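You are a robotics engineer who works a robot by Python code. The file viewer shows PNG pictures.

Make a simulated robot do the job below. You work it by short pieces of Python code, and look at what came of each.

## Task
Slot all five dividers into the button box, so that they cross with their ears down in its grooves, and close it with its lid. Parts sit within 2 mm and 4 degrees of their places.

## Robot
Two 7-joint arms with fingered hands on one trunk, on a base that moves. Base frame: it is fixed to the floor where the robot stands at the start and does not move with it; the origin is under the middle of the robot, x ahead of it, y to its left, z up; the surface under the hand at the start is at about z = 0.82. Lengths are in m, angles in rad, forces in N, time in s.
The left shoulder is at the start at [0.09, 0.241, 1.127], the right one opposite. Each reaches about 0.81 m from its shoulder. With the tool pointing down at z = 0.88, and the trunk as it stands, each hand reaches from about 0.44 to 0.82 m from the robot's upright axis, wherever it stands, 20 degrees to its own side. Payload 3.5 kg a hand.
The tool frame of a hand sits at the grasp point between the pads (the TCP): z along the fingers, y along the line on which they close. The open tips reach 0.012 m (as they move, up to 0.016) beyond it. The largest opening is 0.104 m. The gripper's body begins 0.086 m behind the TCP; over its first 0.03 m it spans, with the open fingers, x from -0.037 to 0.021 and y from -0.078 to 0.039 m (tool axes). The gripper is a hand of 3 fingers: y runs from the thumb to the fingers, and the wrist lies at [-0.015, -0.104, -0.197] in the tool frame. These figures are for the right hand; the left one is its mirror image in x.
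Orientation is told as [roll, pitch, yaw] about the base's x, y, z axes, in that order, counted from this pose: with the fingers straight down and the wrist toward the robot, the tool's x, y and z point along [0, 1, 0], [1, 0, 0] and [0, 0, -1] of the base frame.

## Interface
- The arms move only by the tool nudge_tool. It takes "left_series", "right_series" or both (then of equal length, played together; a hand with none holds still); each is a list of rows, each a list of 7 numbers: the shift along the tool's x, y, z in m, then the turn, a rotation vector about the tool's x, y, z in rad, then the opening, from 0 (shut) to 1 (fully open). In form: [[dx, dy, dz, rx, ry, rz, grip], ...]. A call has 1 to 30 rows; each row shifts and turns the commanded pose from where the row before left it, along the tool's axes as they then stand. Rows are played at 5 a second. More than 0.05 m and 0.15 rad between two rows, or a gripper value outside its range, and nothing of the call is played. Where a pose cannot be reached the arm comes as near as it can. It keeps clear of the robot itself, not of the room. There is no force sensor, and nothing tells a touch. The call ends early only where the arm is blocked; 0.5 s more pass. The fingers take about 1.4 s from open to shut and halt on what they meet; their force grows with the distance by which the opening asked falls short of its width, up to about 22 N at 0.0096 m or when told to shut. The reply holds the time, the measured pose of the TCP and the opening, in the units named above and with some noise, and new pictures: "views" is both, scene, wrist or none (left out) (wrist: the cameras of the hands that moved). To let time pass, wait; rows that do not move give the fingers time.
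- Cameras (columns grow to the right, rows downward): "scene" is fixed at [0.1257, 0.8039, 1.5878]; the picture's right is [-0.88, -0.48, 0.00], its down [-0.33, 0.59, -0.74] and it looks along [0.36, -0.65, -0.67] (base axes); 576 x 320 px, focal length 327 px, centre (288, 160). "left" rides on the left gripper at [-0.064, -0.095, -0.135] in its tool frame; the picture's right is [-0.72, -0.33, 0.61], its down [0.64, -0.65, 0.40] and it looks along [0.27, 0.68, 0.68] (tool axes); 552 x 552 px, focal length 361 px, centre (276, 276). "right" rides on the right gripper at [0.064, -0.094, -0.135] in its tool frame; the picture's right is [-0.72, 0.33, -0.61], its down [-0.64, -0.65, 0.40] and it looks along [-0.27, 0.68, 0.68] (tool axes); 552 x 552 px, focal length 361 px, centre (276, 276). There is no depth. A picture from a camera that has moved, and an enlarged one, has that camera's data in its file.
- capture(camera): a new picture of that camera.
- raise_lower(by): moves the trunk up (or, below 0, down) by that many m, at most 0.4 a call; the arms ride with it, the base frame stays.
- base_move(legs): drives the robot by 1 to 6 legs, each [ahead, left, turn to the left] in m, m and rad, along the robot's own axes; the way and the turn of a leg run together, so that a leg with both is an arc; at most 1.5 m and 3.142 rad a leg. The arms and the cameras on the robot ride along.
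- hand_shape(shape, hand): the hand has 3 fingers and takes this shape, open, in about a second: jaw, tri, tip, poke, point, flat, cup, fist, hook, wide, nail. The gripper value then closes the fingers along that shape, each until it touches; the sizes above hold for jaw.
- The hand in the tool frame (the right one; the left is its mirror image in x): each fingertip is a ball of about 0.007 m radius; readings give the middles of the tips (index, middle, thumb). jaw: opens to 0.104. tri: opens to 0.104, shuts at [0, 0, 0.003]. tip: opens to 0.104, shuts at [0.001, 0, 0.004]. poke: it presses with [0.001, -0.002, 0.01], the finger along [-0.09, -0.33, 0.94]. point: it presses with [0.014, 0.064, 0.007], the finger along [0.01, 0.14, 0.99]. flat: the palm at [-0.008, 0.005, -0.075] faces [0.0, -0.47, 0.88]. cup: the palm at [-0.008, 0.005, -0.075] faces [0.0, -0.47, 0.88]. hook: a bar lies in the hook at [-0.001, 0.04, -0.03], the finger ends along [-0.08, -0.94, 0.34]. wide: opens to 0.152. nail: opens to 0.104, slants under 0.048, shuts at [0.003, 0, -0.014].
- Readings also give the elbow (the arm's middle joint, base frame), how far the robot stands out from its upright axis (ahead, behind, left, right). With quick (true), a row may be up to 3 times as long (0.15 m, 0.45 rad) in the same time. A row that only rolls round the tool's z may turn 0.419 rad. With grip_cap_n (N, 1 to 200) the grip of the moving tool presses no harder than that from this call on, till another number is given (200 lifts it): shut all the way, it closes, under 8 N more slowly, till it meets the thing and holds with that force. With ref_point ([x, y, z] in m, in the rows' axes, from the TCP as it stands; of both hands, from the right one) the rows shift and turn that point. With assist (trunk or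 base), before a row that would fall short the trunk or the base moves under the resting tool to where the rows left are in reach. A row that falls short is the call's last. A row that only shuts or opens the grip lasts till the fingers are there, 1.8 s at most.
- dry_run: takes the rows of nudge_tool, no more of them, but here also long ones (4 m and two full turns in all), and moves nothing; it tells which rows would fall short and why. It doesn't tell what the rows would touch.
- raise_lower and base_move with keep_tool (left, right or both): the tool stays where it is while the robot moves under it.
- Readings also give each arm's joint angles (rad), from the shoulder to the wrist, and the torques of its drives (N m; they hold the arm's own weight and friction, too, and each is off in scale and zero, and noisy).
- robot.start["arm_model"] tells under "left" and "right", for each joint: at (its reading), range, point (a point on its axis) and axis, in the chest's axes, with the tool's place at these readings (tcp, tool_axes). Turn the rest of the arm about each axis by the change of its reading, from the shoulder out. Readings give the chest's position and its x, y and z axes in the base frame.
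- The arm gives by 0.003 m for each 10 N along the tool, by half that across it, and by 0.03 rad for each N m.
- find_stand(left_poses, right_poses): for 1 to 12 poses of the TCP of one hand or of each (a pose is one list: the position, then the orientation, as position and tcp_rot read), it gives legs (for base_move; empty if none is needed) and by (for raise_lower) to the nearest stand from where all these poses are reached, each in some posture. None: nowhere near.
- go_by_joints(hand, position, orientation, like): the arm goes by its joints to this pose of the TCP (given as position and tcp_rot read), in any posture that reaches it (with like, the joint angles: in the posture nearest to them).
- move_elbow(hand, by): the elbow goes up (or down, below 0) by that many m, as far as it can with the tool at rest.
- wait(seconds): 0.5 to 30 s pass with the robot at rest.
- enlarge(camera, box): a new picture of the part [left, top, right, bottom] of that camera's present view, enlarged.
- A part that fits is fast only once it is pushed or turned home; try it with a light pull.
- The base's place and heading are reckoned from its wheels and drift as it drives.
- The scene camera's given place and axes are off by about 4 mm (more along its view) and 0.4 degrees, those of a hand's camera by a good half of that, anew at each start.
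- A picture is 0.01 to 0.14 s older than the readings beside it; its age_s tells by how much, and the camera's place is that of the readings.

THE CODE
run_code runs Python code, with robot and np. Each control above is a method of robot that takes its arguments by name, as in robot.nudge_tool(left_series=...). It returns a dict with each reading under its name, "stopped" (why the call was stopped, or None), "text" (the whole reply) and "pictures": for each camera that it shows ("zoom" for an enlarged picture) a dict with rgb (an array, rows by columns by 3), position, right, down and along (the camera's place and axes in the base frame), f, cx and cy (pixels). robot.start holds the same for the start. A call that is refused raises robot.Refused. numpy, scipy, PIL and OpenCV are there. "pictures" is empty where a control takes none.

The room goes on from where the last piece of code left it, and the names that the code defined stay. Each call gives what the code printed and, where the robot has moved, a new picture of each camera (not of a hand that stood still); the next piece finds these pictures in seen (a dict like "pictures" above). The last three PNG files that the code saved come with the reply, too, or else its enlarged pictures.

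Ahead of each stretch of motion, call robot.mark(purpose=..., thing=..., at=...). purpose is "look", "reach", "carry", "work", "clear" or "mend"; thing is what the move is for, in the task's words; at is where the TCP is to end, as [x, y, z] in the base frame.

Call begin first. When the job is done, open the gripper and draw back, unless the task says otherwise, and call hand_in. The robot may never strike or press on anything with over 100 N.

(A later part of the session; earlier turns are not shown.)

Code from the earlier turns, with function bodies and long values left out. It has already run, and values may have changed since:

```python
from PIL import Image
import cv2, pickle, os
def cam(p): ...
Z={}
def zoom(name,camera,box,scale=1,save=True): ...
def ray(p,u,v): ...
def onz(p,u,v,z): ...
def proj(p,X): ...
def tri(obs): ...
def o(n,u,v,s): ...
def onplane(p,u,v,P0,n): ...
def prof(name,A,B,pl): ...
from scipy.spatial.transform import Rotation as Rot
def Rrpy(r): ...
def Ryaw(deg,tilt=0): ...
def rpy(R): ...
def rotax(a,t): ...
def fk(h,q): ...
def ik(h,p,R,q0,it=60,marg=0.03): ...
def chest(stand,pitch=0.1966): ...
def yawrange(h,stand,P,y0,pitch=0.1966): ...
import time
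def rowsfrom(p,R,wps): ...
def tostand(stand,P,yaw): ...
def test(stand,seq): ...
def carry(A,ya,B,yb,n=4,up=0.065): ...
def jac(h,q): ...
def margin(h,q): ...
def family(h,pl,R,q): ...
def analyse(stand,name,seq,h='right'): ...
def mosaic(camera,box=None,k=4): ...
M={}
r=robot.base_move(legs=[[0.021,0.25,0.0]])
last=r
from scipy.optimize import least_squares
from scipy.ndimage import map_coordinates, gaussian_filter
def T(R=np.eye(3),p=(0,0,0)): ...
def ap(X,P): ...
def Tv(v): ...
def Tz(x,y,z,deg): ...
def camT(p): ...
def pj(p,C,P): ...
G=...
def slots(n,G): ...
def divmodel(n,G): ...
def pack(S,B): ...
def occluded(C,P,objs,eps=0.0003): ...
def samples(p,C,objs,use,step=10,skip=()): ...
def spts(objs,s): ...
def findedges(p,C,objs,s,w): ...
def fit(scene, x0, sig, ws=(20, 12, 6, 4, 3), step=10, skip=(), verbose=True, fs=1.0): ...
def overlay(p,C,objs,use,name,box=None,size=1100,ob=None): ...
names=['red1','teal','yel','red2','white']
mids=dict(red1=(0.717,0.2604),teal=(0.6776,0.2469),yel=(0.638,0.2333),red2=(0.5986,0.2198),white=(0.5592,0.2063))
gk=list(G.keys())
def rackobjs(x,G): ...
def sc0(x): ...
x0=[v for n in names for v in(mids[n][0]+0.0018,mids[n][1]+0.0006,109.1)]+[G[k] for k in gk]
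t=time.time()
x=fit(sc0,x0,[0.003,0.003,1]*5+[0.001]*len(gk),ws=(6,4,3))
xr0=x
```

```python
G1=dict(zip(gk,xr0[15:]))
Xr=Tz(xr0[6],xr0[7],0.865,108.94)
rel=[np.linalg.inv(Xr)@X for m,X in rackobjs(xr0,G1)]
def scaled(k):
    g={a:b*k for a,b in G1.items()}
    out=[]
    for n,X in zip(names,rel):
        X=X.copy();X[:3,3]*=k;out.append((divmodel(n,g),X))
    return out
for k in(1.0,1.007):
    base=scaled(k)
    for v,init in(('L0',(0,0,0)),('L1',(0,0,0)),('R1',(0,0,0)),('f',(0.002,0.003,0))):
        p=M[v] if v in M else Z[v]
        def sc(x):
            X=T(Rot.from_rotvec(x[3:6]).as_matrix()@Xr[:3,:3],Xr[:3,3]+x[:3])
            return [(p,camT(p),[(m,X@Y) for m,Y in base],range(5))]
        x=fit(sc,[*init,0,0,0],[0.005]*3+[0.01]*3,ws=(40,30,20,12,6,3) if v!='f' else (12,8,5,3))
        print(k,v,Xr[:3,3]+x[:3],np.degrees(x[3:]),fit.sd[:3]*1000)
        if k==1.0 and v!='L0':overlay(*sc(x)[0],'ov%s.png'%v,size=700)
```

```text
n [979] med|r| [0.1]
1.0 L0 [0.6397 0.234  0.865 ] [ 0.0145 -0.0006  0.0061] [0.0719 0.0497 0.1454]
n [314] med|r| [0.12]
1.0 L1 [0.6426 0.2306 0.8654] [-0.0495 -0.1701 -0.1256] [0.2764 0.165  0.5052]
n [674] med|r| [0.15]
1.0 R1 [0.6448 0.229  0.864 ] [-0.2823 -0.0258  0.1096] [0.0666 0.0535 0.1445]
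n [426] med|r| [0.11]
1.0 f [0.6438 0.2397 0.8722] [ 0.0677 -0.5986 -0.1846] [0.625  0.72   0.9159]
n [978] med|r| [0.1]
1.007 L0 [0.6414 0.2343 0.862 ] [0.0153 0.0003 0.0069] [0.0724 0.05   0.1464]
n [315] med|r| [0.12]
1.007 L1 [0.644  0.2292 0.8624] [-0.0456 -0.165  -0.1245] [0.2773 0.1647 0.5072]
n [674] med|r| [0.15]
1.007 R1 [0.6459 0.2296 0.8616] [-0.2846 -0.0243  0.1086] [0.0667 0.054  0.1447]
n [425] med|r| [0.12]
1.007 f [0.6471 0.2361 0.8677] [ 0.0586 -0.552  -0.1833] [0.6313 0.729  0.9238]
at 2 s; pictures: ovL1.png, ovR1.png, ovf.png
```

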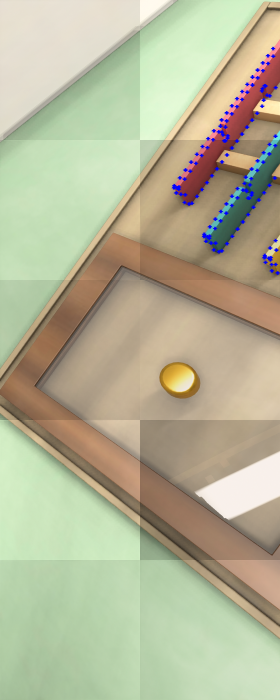

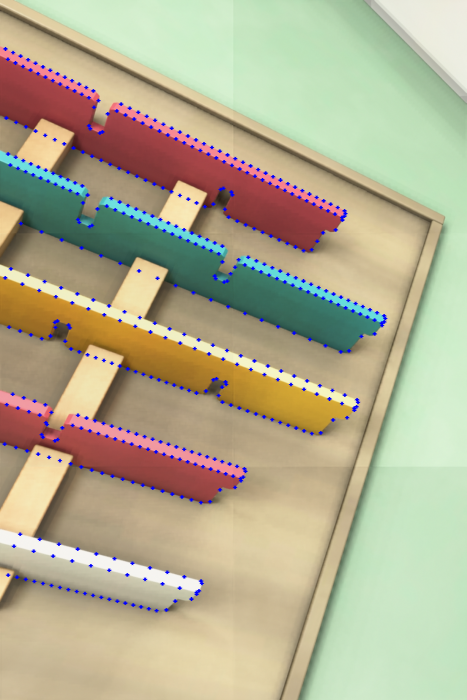

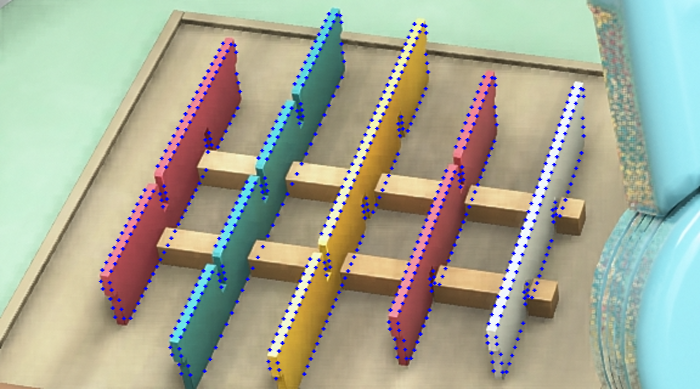

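```python
from scipy.interpolate import CubicSpline
LOG=[]
class Cmd: pass
cmd=Cmd();cmd.p=np.array([0.5828,0.0765,1.0688]);cmd.R=Ryaw(-0.05);cmd.g=1.0
def show(r):
    print('t',r.get('clock'),'stopped',r['stopped'],'pos',r['right_position'],'rot',np.degrees(r['right_tcp_rot']).round(2),'w',r['right_gripper_width'])
    print('  cmd',cmd.p,np.degrees(rpy(cmd.R)).round(2),'q',r['right_joint angles'],'elbow',r['right_elbow'],'chest',r['chest position'])
    print('  tips',r['right_fingertips'],'tq',r['right_joint torques'])
    for l in r['text'].split('\n'):
        if not l.split(':')[0] in r or 'short' in l: print('  #',l)
def play(wps,dry=False,**kw):
    global last
    rows=rowsfrom(cmd.p,cmd.R,wps)
    if dry:
        r=robot.dry_run(right_series=rows);print(len(rows),'rows:',r['text'].split('\n')[0]);return r
    r=robot.nudge_tool(right_series=rows,**kw);last=r
    cmd.p,cmd.R,cmd.g=np.array(wps[-1][0],float),wps[-1][1],wps[-1][2]
    LOG.append((cmd.p.copy(),cmd.R.copy(),{k:v for k,v in r.items() if k!='pictures'}));show(r);return r
def ease(n,a=0.3):
    t=np.linspace(0,1,401);v=np.minimum(1,np.minimum(t,1-t)/a+0.12);s=np.r_[0,np.cumsum((v[1:]+v[:-1])/2)];s/=s[-1]
    return np.interp(np.arange(1,n+1)/n,t,s)
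def line(P,R,g=None,n=None,vs=0.04,vr=0.12,frm=None):
    p,R_,g0=frm if frm else (cmd.p,cmd.R,cmd.g);g=g0 if g is None else g
    P=np.array(P,float);rv=Rot.from_matrix(R@R_.T).as_rotvec()
    if n is None: n=max(1,int(np.ceil(1.3*max(np.linalg.norm(P-p)/vs,np.linalg.norm(rv)/vr))))
    return [(p+(P-p)*s,Rot.from_rotvec(rv*s).as_matrix()@R_,float(g0+(g-g0)*s)) for s in ease(n)]
def curve(pts,R,g=None,turn=None,rwin=(0,1),gwin=(0,1),vs=0.042,vr=0.135,n=None):
    # smooth B-spline-like (corner-rounded) path through control points; turn = total yaw change in degrees
    from scipy.interpolate import BSpline
    C=np.array([cmd.p]+[np.array(p,float) for p in pts]);k=min(2,len(C)-1)
    kn=np.r_[[0]*k,np.linspace(0,1,len(C)-k+1),[1]*k];u=np.linspace(0,1,600);Pp=BSpline(kn,C,k)(u)
    s=np.r_[0,np.cumsum(np.linalg.norm(np.diff(Pp,axis=0),axis=1))];Lt=s[-1];s/=Lt
    g=cmd.g if g is None else g
    if turn is None: turn=np.degrees(Rot.from_matrix(R@cmd.R.T).as_rotvec()[2])
    Rz=lambda a:Rot.from_euler('z',a,degrees=True).as_matrix()
    rest=Rot.from_matrix((Rz(turn)@cmd.R).T@R).as_rotvec()
    f=np.clip((s-rwin[0])/(rwin[1]-rwin[0]),0,1);fg=np.clip((s-gwin[0])/(gwin[1]-gwin[0]),0,1)
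    ang=np.hypot(np.radians(turn),np.linalg.norm(rest))
    cost=np.r_[0,np.cumsum(np.maximum(np.diff(s)*Lt/vs,np.diff(f)*ang/vr))]
    if n is None: n=max(2,int(np.ceil(cost[-1]*1.16)))
    out=[]
    for e in ease(n,0.15):
        c=e*cost[-1];a=np.interp(c,cost,f)
        out.append((np.array([np.interp(c,cost,Pp[:,i]) for i in range(3)]),Rz(turn*a)@cmd.R@Rot.from_rotvec(rest*a).as_matrix(),float(cmd.g+(g-cmd.g)*np.interp(c,cost,fg))))
    return out
eA=np.array([-0.3256,0.9455,0]);eN=np.array([0.9455,0.3256,0])
Pt=np.array([0.6452,0.2295,0])+0.042*eN-0.018*eA
robot.mark(purpose='reach',thing='teal divider',at=[float(Pt[0]),float(Pt[1]),0.851])
w=curve([Pt+[-0.01,-0.015,0.96],Pt+[0,0,0.889]],Ryaw(19),g=0.28,rwin=(0,0.85),gwin=(0,0.8))
r=play(w,dry=True)
if 'every row' in r['text']: play(w)
```

```text
8 rows: every row is in reach
t 4.1 stopped None pos [0.6907, 0.2282, 0.8905] rot [-0.23  0.29 18.85] w 0.0273
  cmd [0.6908 0.2262 0.889 ] [ 0.  0. 19.] q [1.388, 0.12, -1.014, 1.147, 0.688, -1.274, 0.515] elbow [0.4, -0.0022, 1.031] chest [0.0927, 0.2479, 1.131]
  tips [[0.0067, 0.0189, 0.0041], [-0.0108, 0.0196, 0.0039], [-0.0001, -0.0214, 0.0028]] tq [14.37, -1.13, 4.71, 4.92, -0.21, 0.44, 0.24]
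at 4 s; pictures: scene, right
```

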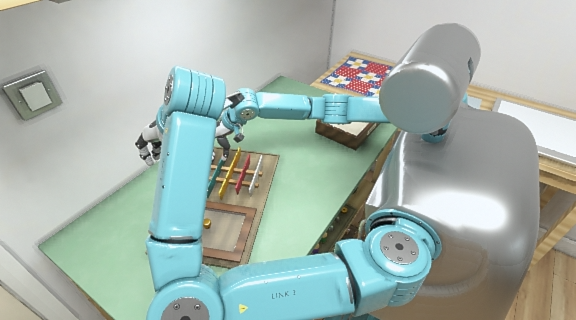

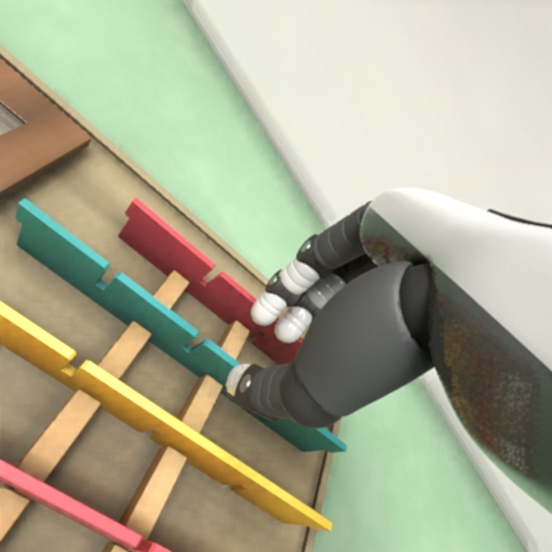

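```python
def handmask(p):
    k=p['f']/360.9;m=np.zeros(p['rgb'].shape[:2],np.uint8)
    poly=np.array([(552,200),(400,180),(355,200),(295,238),(240,300),(215,365),(222,400),(290,435),(340,428),(425,385),(470,470),(552,540)],float)
    cv2.fillPoly(m,[np.round((poly-276)*k+[p['cx'],p['cy']]).astype(np.int32)],1);return m>0
def grab(name,box=None,k=4):
    p=mosaic('right',box,k);p['mask']=handmask(p);p['r']={a:b for a,b in last.items() if a!='pictures'};p['cmd']=T(cmd.R,cmd.p);M[name]=p
    p['tcp']=T(Rrpy(last['right_tcp_rot']),last['right_position']);return p
p=grab('R2',[0,138,414,552])
Mn=np.linalg.inv(p['tcp'])@camT(p);print(Mn)
KS=1.005;base=scaled(KS);G2={a:b*KS for a,b in G1.items()}
Xr1=Tz(0.6452,0.2295,0.863,109)
def pert(X,x): return T(Rot.from_rotvec(x[3:6]).as_matrix()@X[:3,:3],X[:3,3]+x[:3])
def sc(x): return [(p,camT(p),[(m,pert(Xr1,x)@Y) for m,Y in base],range(5))]
x=fit(sc,[0]*6,[0.005]*3+[0.01]*3,ws=(40,30,20,12,6,3))
print(pert(Xr1,x)[:3,3],np.degrees(x[3:]))
Xt=pert(Xr1,x)@base[1][1];print('teal in tool',np.linalg.inv(p['tcp'])@Xt)
im=overlay(*sc(x)[0],None,size=1656)
for tp in last['right_fingertips']:
    P=ap(p['tcp'],tp);u,v=proj(p,P);rad=p['f']*0.007/np.dot(P-p['position'],p['along'])
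    cv2.circle(im,(int(u),int(v)),int(rad),(255,0,0),1,cv2.LINE_AA)
Image.fromarray(im).resize((1000,1000)).save('ov.png');Image.fromarray(im[550:1150,800:1400]).resize((900,900)).save('ov2.png')
zoom('k','scene',[195,125,291,179],2);
```

```text
[[-0.7189 -0.6416 -0.2674  0.0649]
 [ 0.3263 -0.6512  0.6852 -0.0932]
 [-0.6138  0.4053  0.6775 -0.1346]
 [ 0.      0.      0.      1.    ]]
n [658] med|r| [0.18]
[0.6472 0.2306 0.8616] [-0.1382 -0.0712  0.186 ]
teal in tool [[ 1.     -0.0055 -0.0013  0.0167]
 [-0.0055 -1.     -0.0054  0.0016]
 [-0.0013  0.0054 -1.      0.0288]
 [ 0.      0.      0.      1.    ]]
at 4 s; pictures: ov.png, ov2.png, k.png
```

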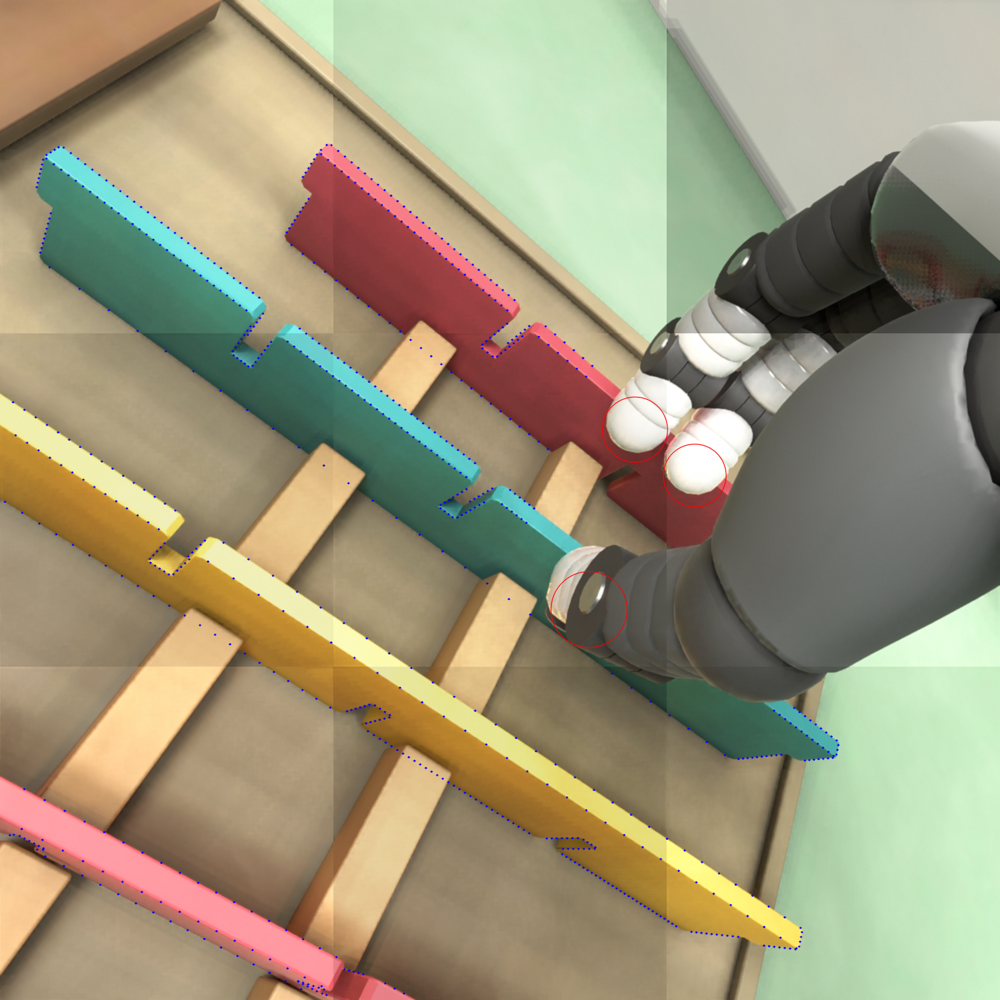

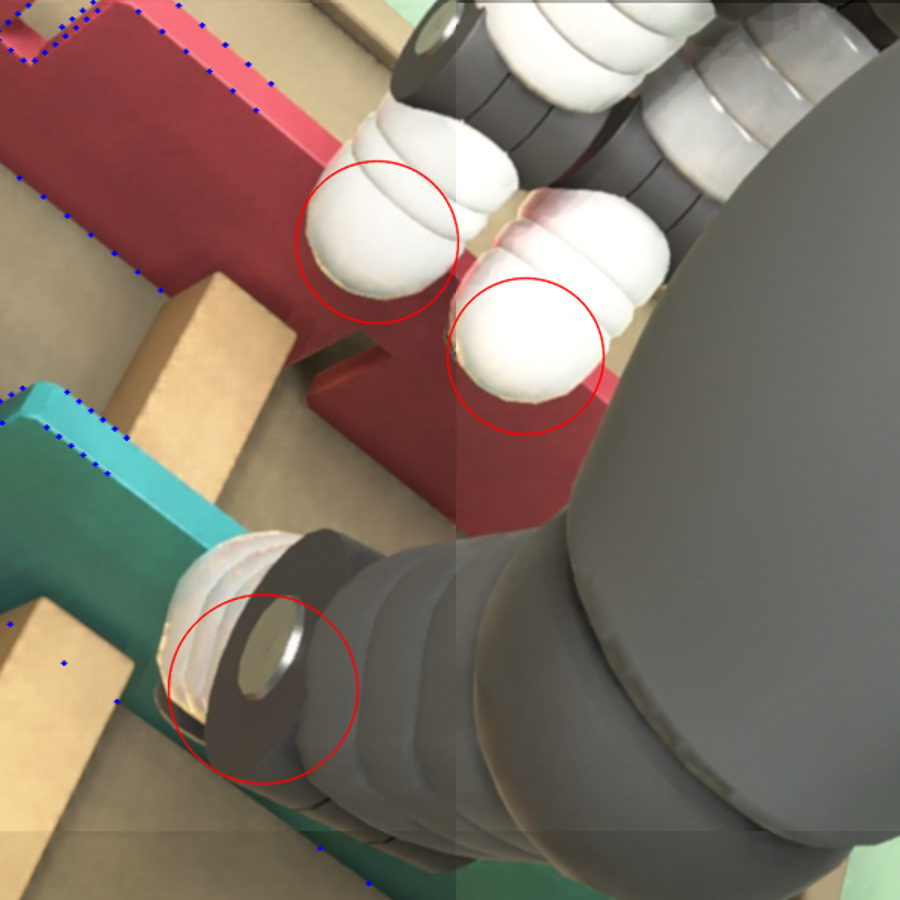

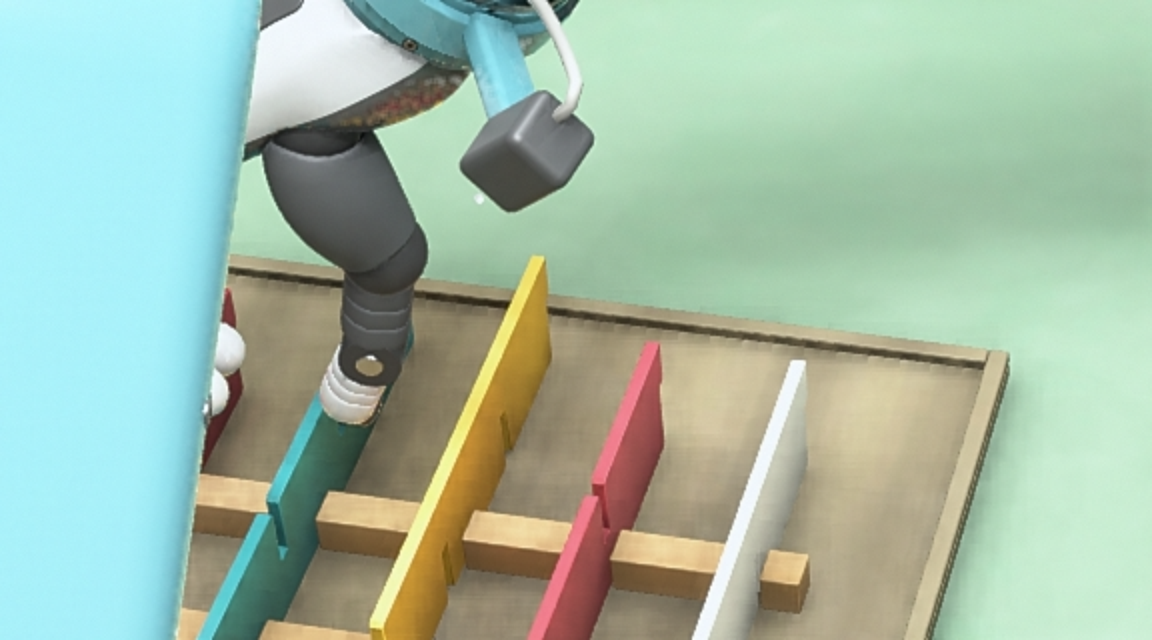

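```python
Pg=cmd.p+0.0007*eN+[0,0,-0.035]
Rg=Ryaw(19.3)
w=line(Pg,Rg,g=0.2,n=4)
w+=[(Pg,Rg,0.0)]
play(w)
p=grab('R3',[0,138,414,552])
def sc(x):
    objs=[(m,pert(Xr1,x)@Y) for m,Y in base];objs[1]=(objs[1][0],pert(objs[1][1],x[6:]))
    return [(p,camT(p),objs,range(5))]
x=fit(sc,[0.002,0.001,-0.001,0,0,0]+[0]*6,[0.005]*3+[0.01]*3+[0.002]*3+[0.03]*3,ws=(40,30,20,12,6,3))
print(pert(Xr1,x)[:3,3],np.degrees(x[3:6]),'teal moved',x[6:9]*1000,np.degrees(x[9:]))
print(np.linalg.inv(p['tcp'])@camT(p))
overlay(*sc(x)[0],'ov.png',size=1000);
```

```text
t 6.5 stopped None pos [0.691, 0.2271, 0.8541] rot [-0.06 -0.17 19.25] w 0.0017
  cmd [0.6914 0.2264 0.854 ] [ 0.   0.  19.3] q [1.326, 0.124, -1.028, 1.127, 0.653, -1.196, 0.506] elbow [0.3904, -0.0032, 1.0114] chest [0.0927, 0.248, 1.131]
  tips [[0.0045, 0.006, 0.0049], [-0.0096, 0.0059, 0.0041], [-0.0003, -0.0064, 0.0022]] tq [14.84, -2.46, 4.34, 4.94, -0.17, 0.36, 0.2]
n [626] med|r| [0.25]
[0.6474 0.2305 0.8615] [-0.1981  0.0231  0.1   ] teal moved [2.2363 0.3515 0.6762] [-1.3687  3.9634 -0.7903]
[[-0.7182 -0.6419 -0.2686  0.0647]
 [ 0.3261 -0.6515  0.685  -0.0927]
 [-0.6147  0.4044  0.6772 -0.1354]
 [ 0.      0.      0.      1.    ]]
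at 7 s; pictures: scene, right, ov.png
```

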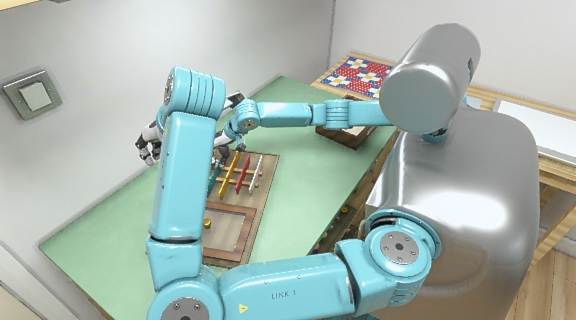

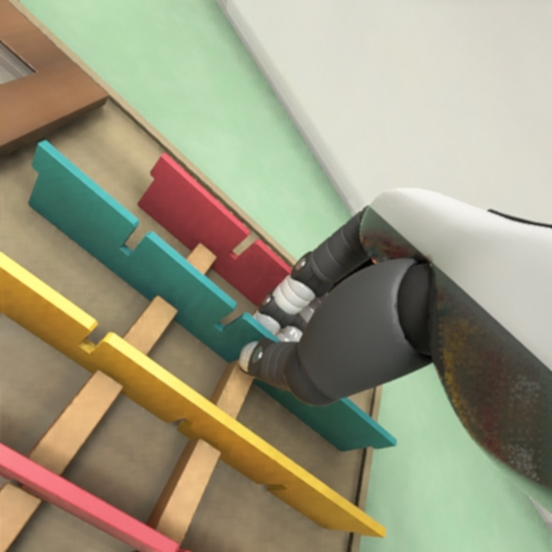

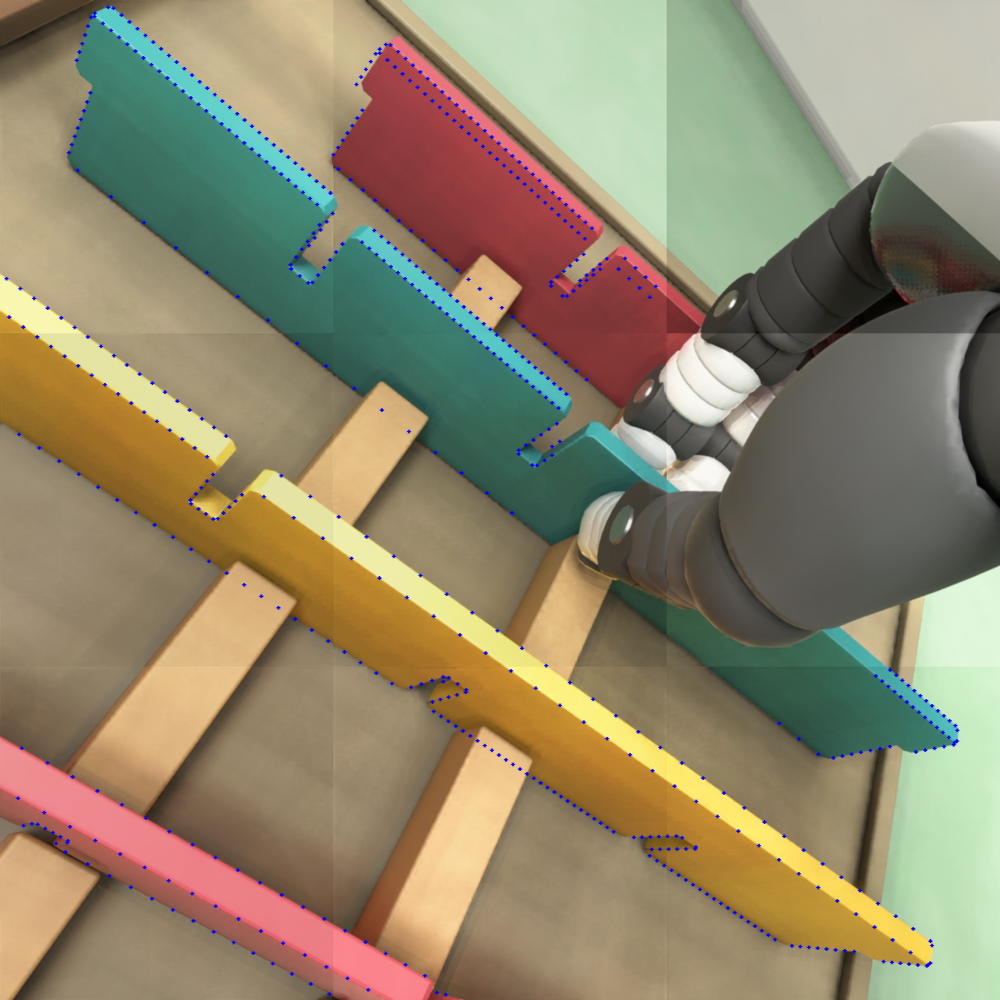

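```python
robot.mark(purpose='carry',thing='teal divider',at=[0.378,-0.237,0.858])
P0=cmd.p.copy()
w=[(P0-0.001*eN+[0,0,dz],cmd.R,0.0) for dz in(0.004,0.011,0.021,0.036,0.052,0.062)]
play(w)
MN=T(np.array([[-0.7185,-0.6416,-0.2686],[0.3272,-0.6520,0.6838],[-0.6138,0.4035,0.6785]]),(0.0642,-0.0940,-0.1352))
U,_,Vt=np.linalg.svd(MN[:3,:3]);MN[:3,:3]=U@Vt
p=grab('R4',[0,100,414,514])
Mi=np.linalg.inv(MN)
HT=T(np.diag([1,-1,-1.]),(0.017,0.001,-0.007))@T(Rot.from_euler('x',4,degrees=True).as_matrix())
dm={n:divmodel(n,G2) for n in names}
def inhand(p,n,H0,ws=(50,35,20,12,6,3),others=()):
    C=camT(p);Tl=C@Mi
    def sc(x): return [(p,C,[(dm[n],Tl@pert(H0,x))]+list(others),[0])]
    x=fit(sc,[0]*6,[0.003]*3+[0.05,0.03,0.03],ws=ws);H=pert(H0,x)
    print(n,'in tool: pos mm',(H[:3,3]*1000).round(2),'rot deg',np.degrees(Rot.from_matrix(H[:3,:3]@np.diag([1,-1,-1.])).as_rotvec()).round(2),'sd',(fit.sd[:3]*1000).round(2),np.degrees(fit.sd[3:]).round(2))
    inhand.sc=sc(x)[0];return H
H=inhand(p,'teal',HT)
overlay(*inhand.sc,'ov.png',size=1000);
```

```text
t 8.1 stopped None pos [0.6902, 0.2258, 0.9169] rot [-0.06 -0.17 19.25] w 0.0003
  cmd [0.6905 0.2261 0.916 ] [ 0.   0.  19.3] q [1.429, 0.138, -1.007, 1.185, 0.723, -1.316, 0.515] elbow [0.4019, -0.0073, 1.0425] chest [0.0927, 0.248, 1.1309]
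  tips [[0.0042, 0.0056, 0.004], [-0.0107, 0.0061, 0.0021], [-0.0003, -0.0064, 0.0022]] tq [14.75, -2.1, 4.64, 4.37, -0.06, 0.24, 0.19]
n [256] med|r| [0.23]
teal in tool: pos mm [16.89  3.31 -6.73] rot deg [ 5.08 -2.44  3.06] sd [0.05 0.06 0.09] [0.12 0.05 0.04]
at 8 s; pictures: scene, right, ov.png
```

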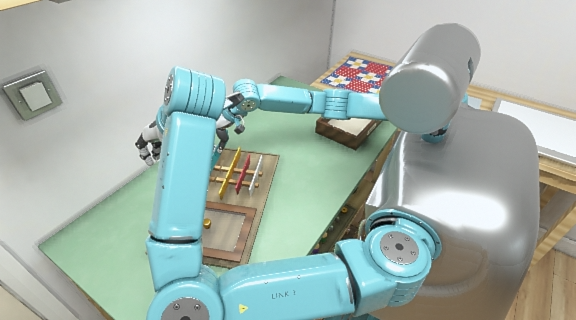

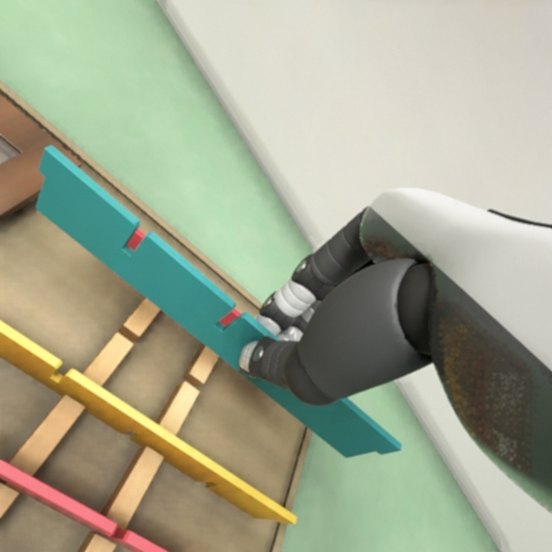

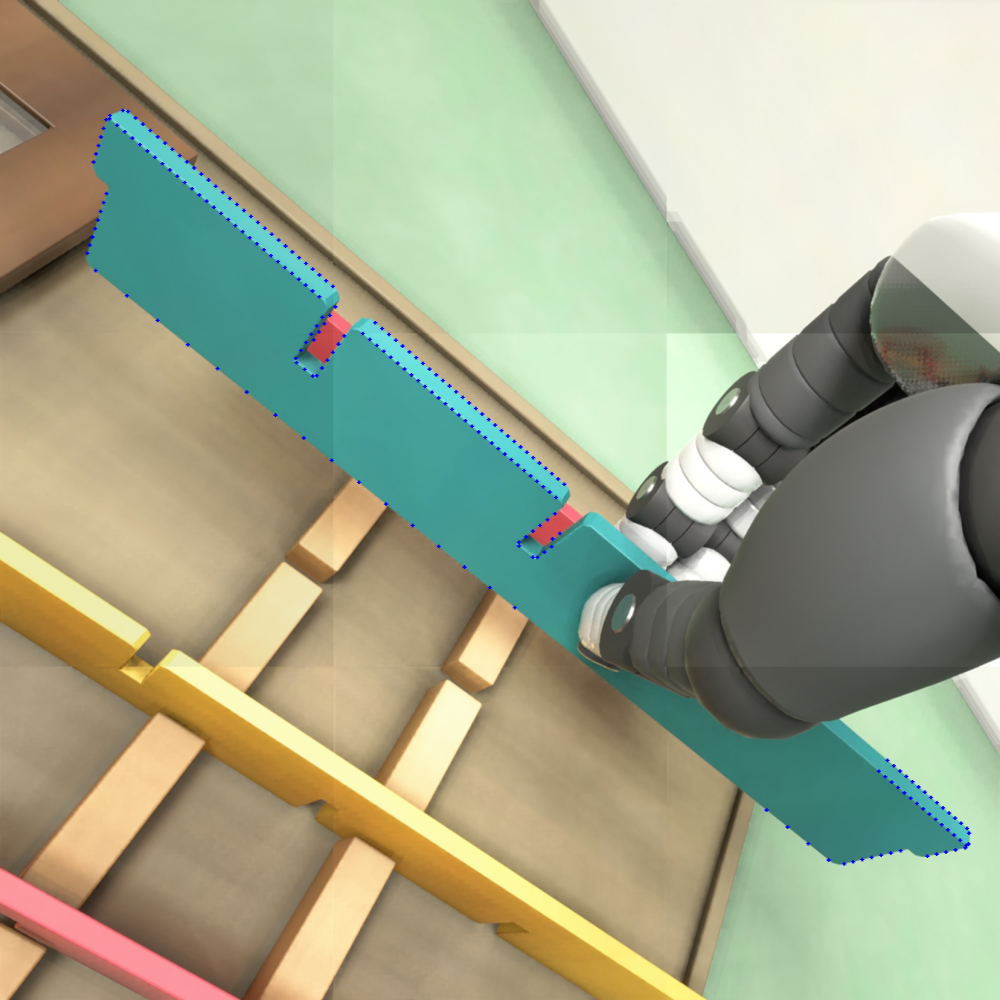

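```python
# box frame: x=u (short axis, away from robot), y=v (long axis), z=0 at rim
BX=dict(Wi=0.1505,Li=0.2105,wall=0.012,Hb=0.056,fl=0.046,gw=0.0055,gd=0.0045,gz=0.023,u1=G2['u1'],u2=G2['u2'],v1=G2['v1'],v2=G2['v2'],v3=G2['v3'])
def boxmodel(g):
    a=g['Wi']/2;b=g['Li']/2;A=a+g['wall'];B_=b+g['wall'];Hb=g['Hb'];fl=g['fl'];w=g['gw']/2;gd=g['gd'];gz=g['gz'];S=[];Bx=[];up=(0,0,1)
    for sw,h,Hh,l,Ll,gs in((0,a,A,b,B_,[g['v1'],g['v2'],g['v3']]),(1,b,B_,a,A,[g['u1'],g['u2']])):
        f=(lambda n,t,z:(n,t,z)) if sw==0 else (lambda n,t,z:(t,n,z))
        for e in(-1,1):
            S.append((f(e*Hh,-Ll,0),f(e*Hh,Ll,0),f(e,0,0),up,'out'))
            S.append((f(e*Hh,-Ll,-Hb),f(e*Hh,Ll,-Hb),f(e,0,0),f(e,0,0),'foot'))
            S.append((f(e*h,-l,-fl),f(e*h,l,-fl),f(-e,0,0),f(-e,0,0),'floor'))
            xs=[-l]+[x for s in gs for x in(s-w,s+w)]+[l]
            for i in range(0,len(xs),2):
                S.append((f(e*h,xs[i],0),f(e*h,xs[i+1],0),f(-e,0,0),up,'in'))
                q=np.array([f(e*h,xs[i],-gz),f(e*(h+gd+0.0003),xs[i+1],0)]);Bx.append((q.min(0),q.max(0)))
            for q in([f(e*(h+gd),-Ll,-Hb),f(e*Hh,Ll,0)],[f(e*h,-Ll,-Hb),f(e*Hh,Ll,-gz)]):
                q=np.array(q);Bx.append((q.min(0),q.max(0)))
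            for s in gs:
                S.append((f(e*(h+gd),s-w,0),f(e*(h+gd),s+w,0),f(-e,0,0),up,'gback'))
                S.append((f(e*h,s-w,-gz),f(e*h,s+w,-gz),f(-e,0,0),up,'gbot'))
                for k in(-1,1):
                    S.append((f(e*h,s+k*w,0),f(e*(h+gd),s+k*w,0),f(0,-k,0),up,'gside'))
                    S.append((f(e*h,s+k*w,-0.002),f(e*h,s+k*w,-gz),f(0,-k,0),f(-e,0,0),'gvert'))
    for e in(-1,1):
        for k in(-1,1):
            S.append(((e*A,k*B_,0),(e*A,k*B_,-Hb),(e,0,0),(0,k,0),'corner'))
            q=np.array([(e*a,k*b,-Hb),(e*A,k*B_,0)]);Bx.append((q.min(0),q.max(0)))
    return pack(S,Bx)
bk=list(BX.keys())
Xb0=Tz(0.411,-0.221,0.876,-8.3)
def sc(x):
    g=dict(zip(bk,x[12:]));m=boxmodel(g)
    return [(Z['g'],camT(Z['g']),[(m,pert(Xb0,x))],[0]),(M['R0'],camT(M['R0']),[(m,pert(Xb0,x[6:]))],[0])]
x=fit(sc,[0]*6+[-0.0012,0.0017,0.001,0,0,0]+[BX[k] for k in bk],[0.004]*3+[0.007]*3+[0.003]*3+[0.004]*3+[0.002,0.002,0.001,0.003,0.004,0.001,0.001,0.003]+[0.0003]*5,ws=(10,8,6,4,3,2),step=5)
print(pert(Xb0,x)[:3,3],np.degrees(x[3:6]),pert(Xb0,x[6:])[:3,3],np.degrees(x[9:12]));print({k:round(float(v)*1000,2) for k,v in zip(bk,x[12:])});print(fit.sd*1000)
BX1=dict(zip(bk,x[12:]));xb0=x
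overlay(*sc(x)[0],'ov.png',size=1400);overlay(*sc(x)[1],'ov2.png',size=1100);
```

```text
n [453, 179] med|r| [0.19, 0.34]
[ 0.4112 -0.2205  0.8759] [-0.2319 -0.3824  0.2631] [ 0.4109 -0.2203  0.876 ] [-0.0922 -0.082   0.8591]
{'Wi': 151.05, 'Li': 209.83, 'wall': 11.67, 'Hb': 55.5, 'fl': 43.9, 'gw': 5.48, 'gd': 4.77, 'gz': 22.88, 'u1': -33.01, 'u2': 18.0, 'v1': -44.88, 'v2': 4.91, 'v3': 59.67}
[0.7945 2.7511 1.9318 2.7592 2.4823 1.9147 0.2817 0.4457 1.5096 3.8162 2.0881 1.041  0.5293 0.7333 0.0961 0.4087 0.3865 0.1508 0.1026 1.0891 0.2626
 0.2672 0.2921 0.255  0.2235]
at 8 s; pictures: ov.png, ov2.png
```

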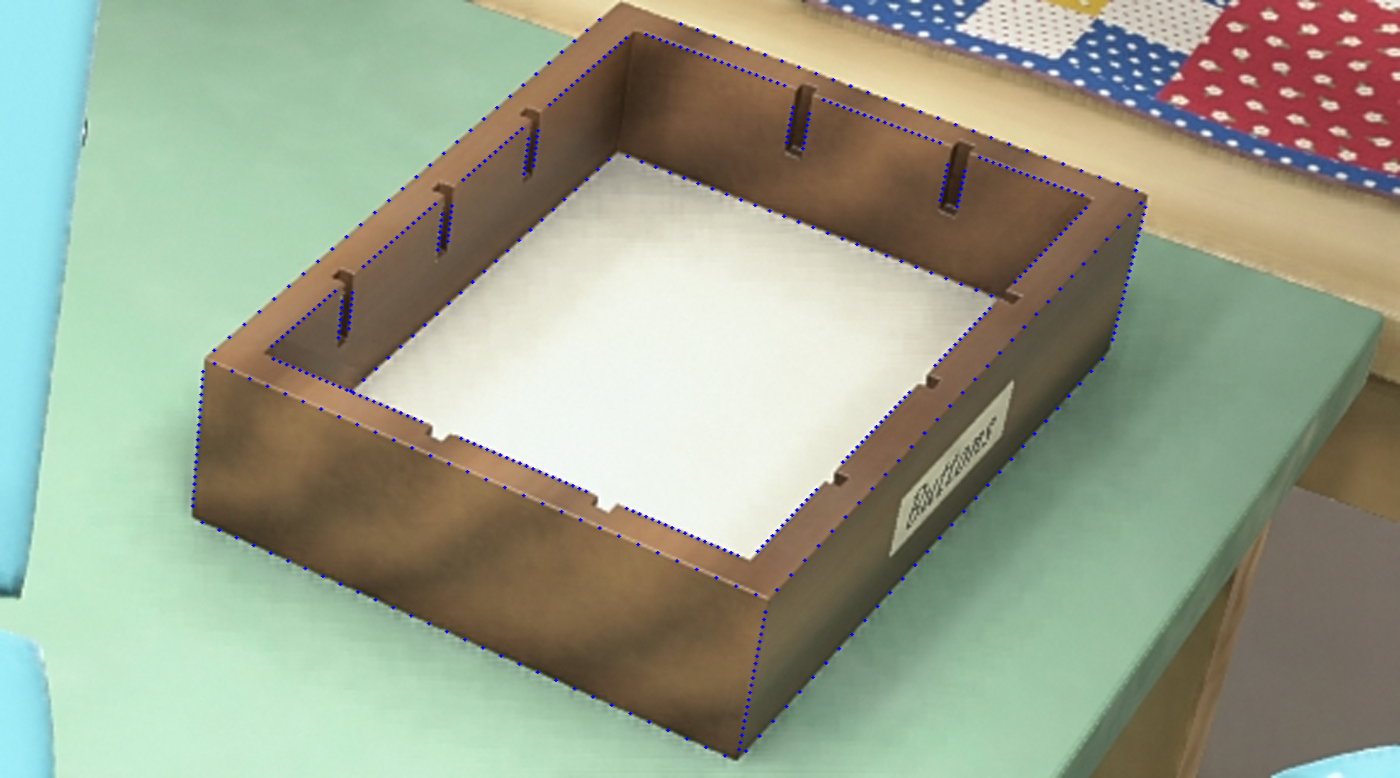

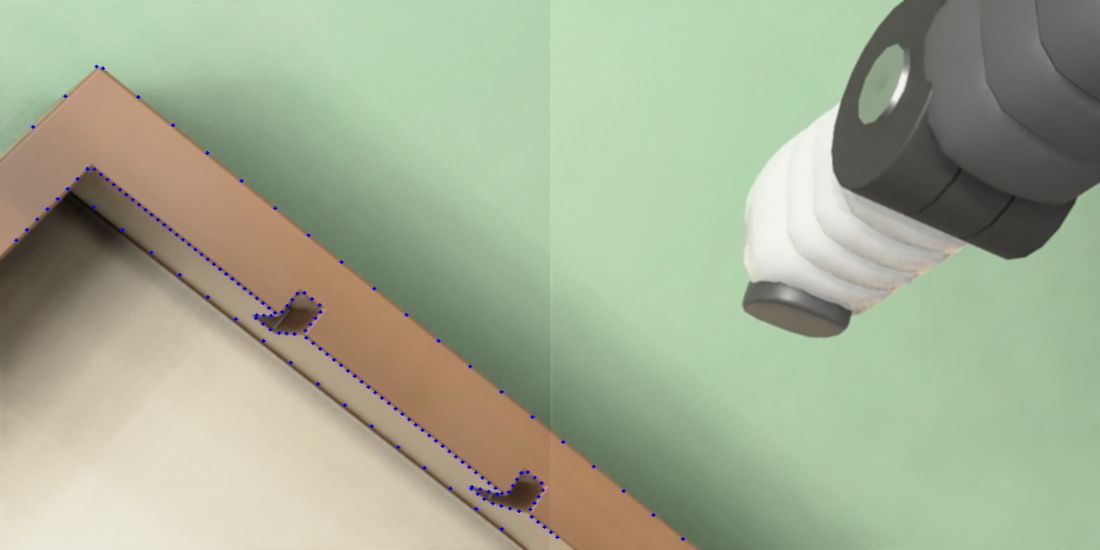

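```python
Xb=Tz(0.413,-0.2245,0.8745,-7.9)
def place(n,dz=0.0):
    top=-BX1['gz']+G2['eh']+dz
    return dict(teal=Tz(G2['u1'],0,top,90),yel=Tz(G2['u2'],0,top,-90),red1=Tz(0,G2['v3'],top,0),red2=Tz(0,G2['v2'],top,180),white=Tz(0,G2['v1'],top,180))[n]
Tt=Xb@place('teal',0.054)@np.linalg.inv(H);print(Tt[:3,3],np.degrees(rpy(Tt[:3,:3])))
P=Tt[:3,3]
w=curve([[0.665,0.10,0.945],[0.56,-0.17,0.945],P+[0.01,0,0.02],P],Tt[:3,:3],rwin=(0.05,0.9))
r=play(w,dry=True)
if 'every row' in r['text']: play(w)
```

```text
[ 0.3763 -0.2363  0.9115] [ 2.3114 -5.144  -4.9435]
17 rows: every row is in reach
t 12.2 stopped None pos [0.3745, -0.2348, 0.913] rot [ 2.23 -5.21 -4.98] w 0.0
  cmd [ 0.3763 -0.2363  0.9115] [ 2.31 -5.14 -4.94] q [0.876, 2.206, -1.203, 2.29, 1.218, -0.26, 0.663] elbow [0.0203, -0.253, 1.2573] chest [0.0923, 0.2471, 1.1294]
  tips [[0.0061, 0.003, 0.0031], [-0.0121, 0.0004, 0.0018], [-0.0006, -0.0006, 0.0007]] tq [2.3, 8.94, 4.69, -0.3, 0.02, 0.23, 0.23]
at 12 s; pictures: scene, right
```

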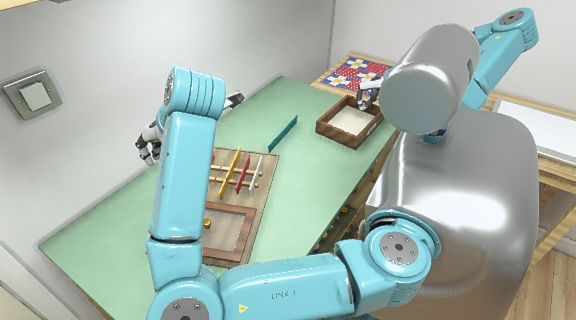

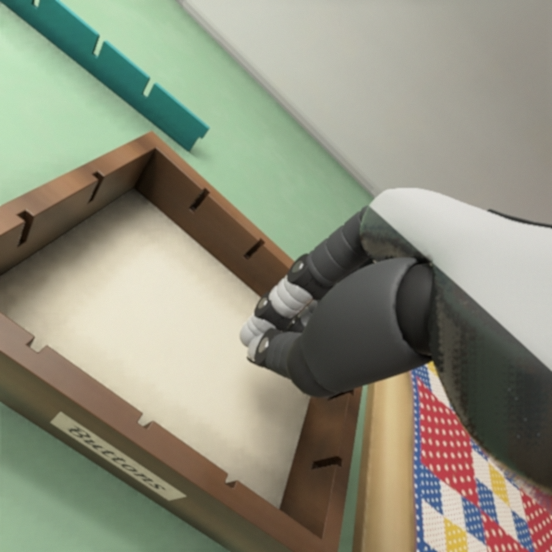

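```python
p=grab('R5')
zs=zoom('k','scene',[235,105,331,159],2)
Image.fromarray(p['rgb'][:800,:1100]).save('m.png')
print(camT(p),np.linalg.inv(p['tcp'])@camT(p))
```

```text
[[ 0.2074 -0.6645  0.7179  0.2747]
 [-0.7622 -0.5698 -0.3072 -0.1669]
 [ 0.6132 -0.4835 -0.6247  1.0411]
 [ 0.      0.      0.      1.    ]] [[-0.7179 -0.6415 -0.2703  0.0643]
 [ 0.3275 -0.6539  0.6821 -0.0932]
 [-0.6143  0.4011  0.6795 -0.1347]
 [ 0.      0.      0.      1.    ]]
at 12 s; pictures: k.png, m.png
```

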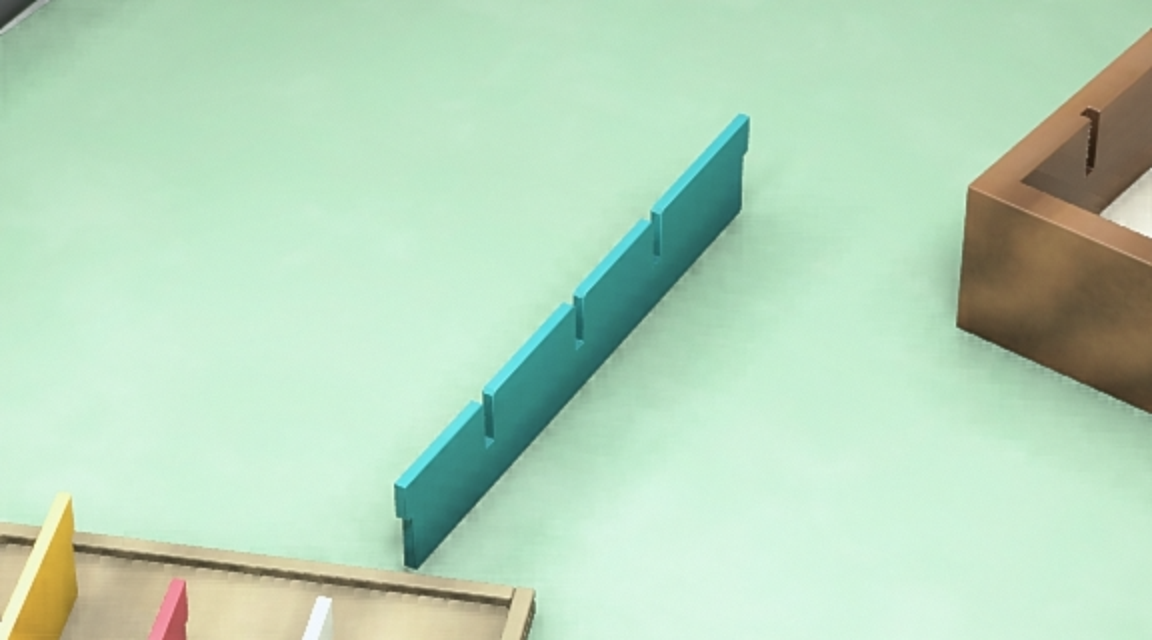

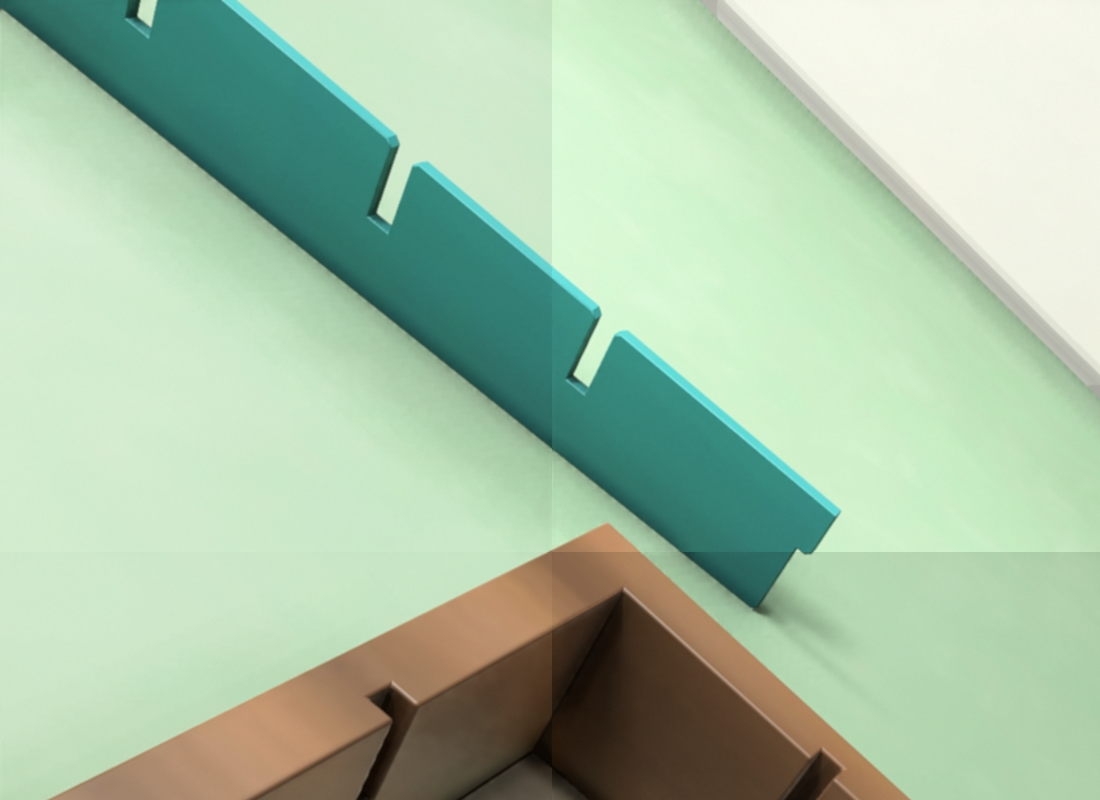

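```python
p=M['R5']
A=onz(zs,743/2,116/2,0.858);B=onz(zs,400/2,485/2,0.858);print(A,B,np.linalg.norm(A-B))
Xd0=Tz(*((A+B)/2+[0.001,-0.006,-0.001]),np.degrees(np.arctan2(*(B-A)[[1,0]])))
def sc(x):
    g=dict(zip(bk,x[6:]));return [(p,camT(p),[(boxmodel(g),pert(Xb,x))],[0])]
x=fit(lambda x:sc(np.r_[x,[BX1[k] for k in bk]]),[0]*6,[0.004]*3+[0.01]*3,ws=(50,35,20,12))
x=fit(sc,np.r_[x,[BX1[k] for k in bk]],[0.004]*3+[0.01]*3+[0.001,0.001,0.001,0.002,0.002,0.001,0.001,0.002]+[0.0001]*5,ws=(12,8,6,4,3),step=8)
Xb1=pert(Xb,x);BX2=dict(zip(bk,x[6:]))
print(Xb1[:3,3],Rot.from_matrix(Xb1[:3,:3]).as_euler('xyz',degrees=True));print({k:round(float(v)*1000,2) for k,v in BX2.items()});print(fit.sd*1000)
overlay(*sc(x)[0],'ov.png',box=[0,450,1550,2208],size=1400)
for q in(p,zs):
    def sc2(x): return [(q,camT(q),[(dm['teal'],pert(Xd0,x))],[0])]
    x2=fit(sc2,[0]*6,[0.005]*3+[0.01,0.01,0.03],ws=(40,30,20,12,6,3) if q is p else (16,12,8,5,3));X=pert(Xd0,x2)
    print(X[:3,3],Rot.from_matrix(X[:3,:3]).as_euler('xyz',degrees=True),fit.sd*1000)
    if q is p: Xd1=X;overlay(*sc2(x2)[0],'ov2.png',box=[0,0,900,700],size=700)
```

```text
[ 0.6053 -0.1414  0.858 ] [0.6058 0.074  0.858 ] 0.2154046312936753
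n [588] med|r| [0.98]
n [639] med|r| [0.42]
[ 0.4101 -0.2231  0.8759] [-0.1614  0.2594 -7.5663]
{'Wi': 150.12, 'Li': 209.67, 'wall': 11.54, 'Hb': 55.05, 'fl': 44.02, 'gw': 5.18, 'gd': 4.47, 'gz': 21.64, 'u1': -32.99, 'u2': 18.03, 'v1': -44.91, 'v2': 4.85, 'v3': 59.69}
[0.1981 0.0878 0.2331 0.7566 1.1841 0.3601 0.2699 0.3023 0.0493 0.4157 0.1483 0.0691 0.0522 0.1711 0.0803 0.0856 0.0844 0.0659 0.0866]
n [226] med|r| [0.19]
[ 0.6007 -0.0369  0.8557] [-0.1257  0.2602 90.0129] [0.5284 0.1496 0.3055 3.6928 5.0699 6.2204]
n [86] med|r| [0.09]
[ 0.6073 -0.0367  0.855 ] [-0.1638  0.2468 89.6478] [1.8819 3.1889 2.8983 6.6298 7.5102 4.0369]
at 12 s; pictures: ov.png, ov2.png
```

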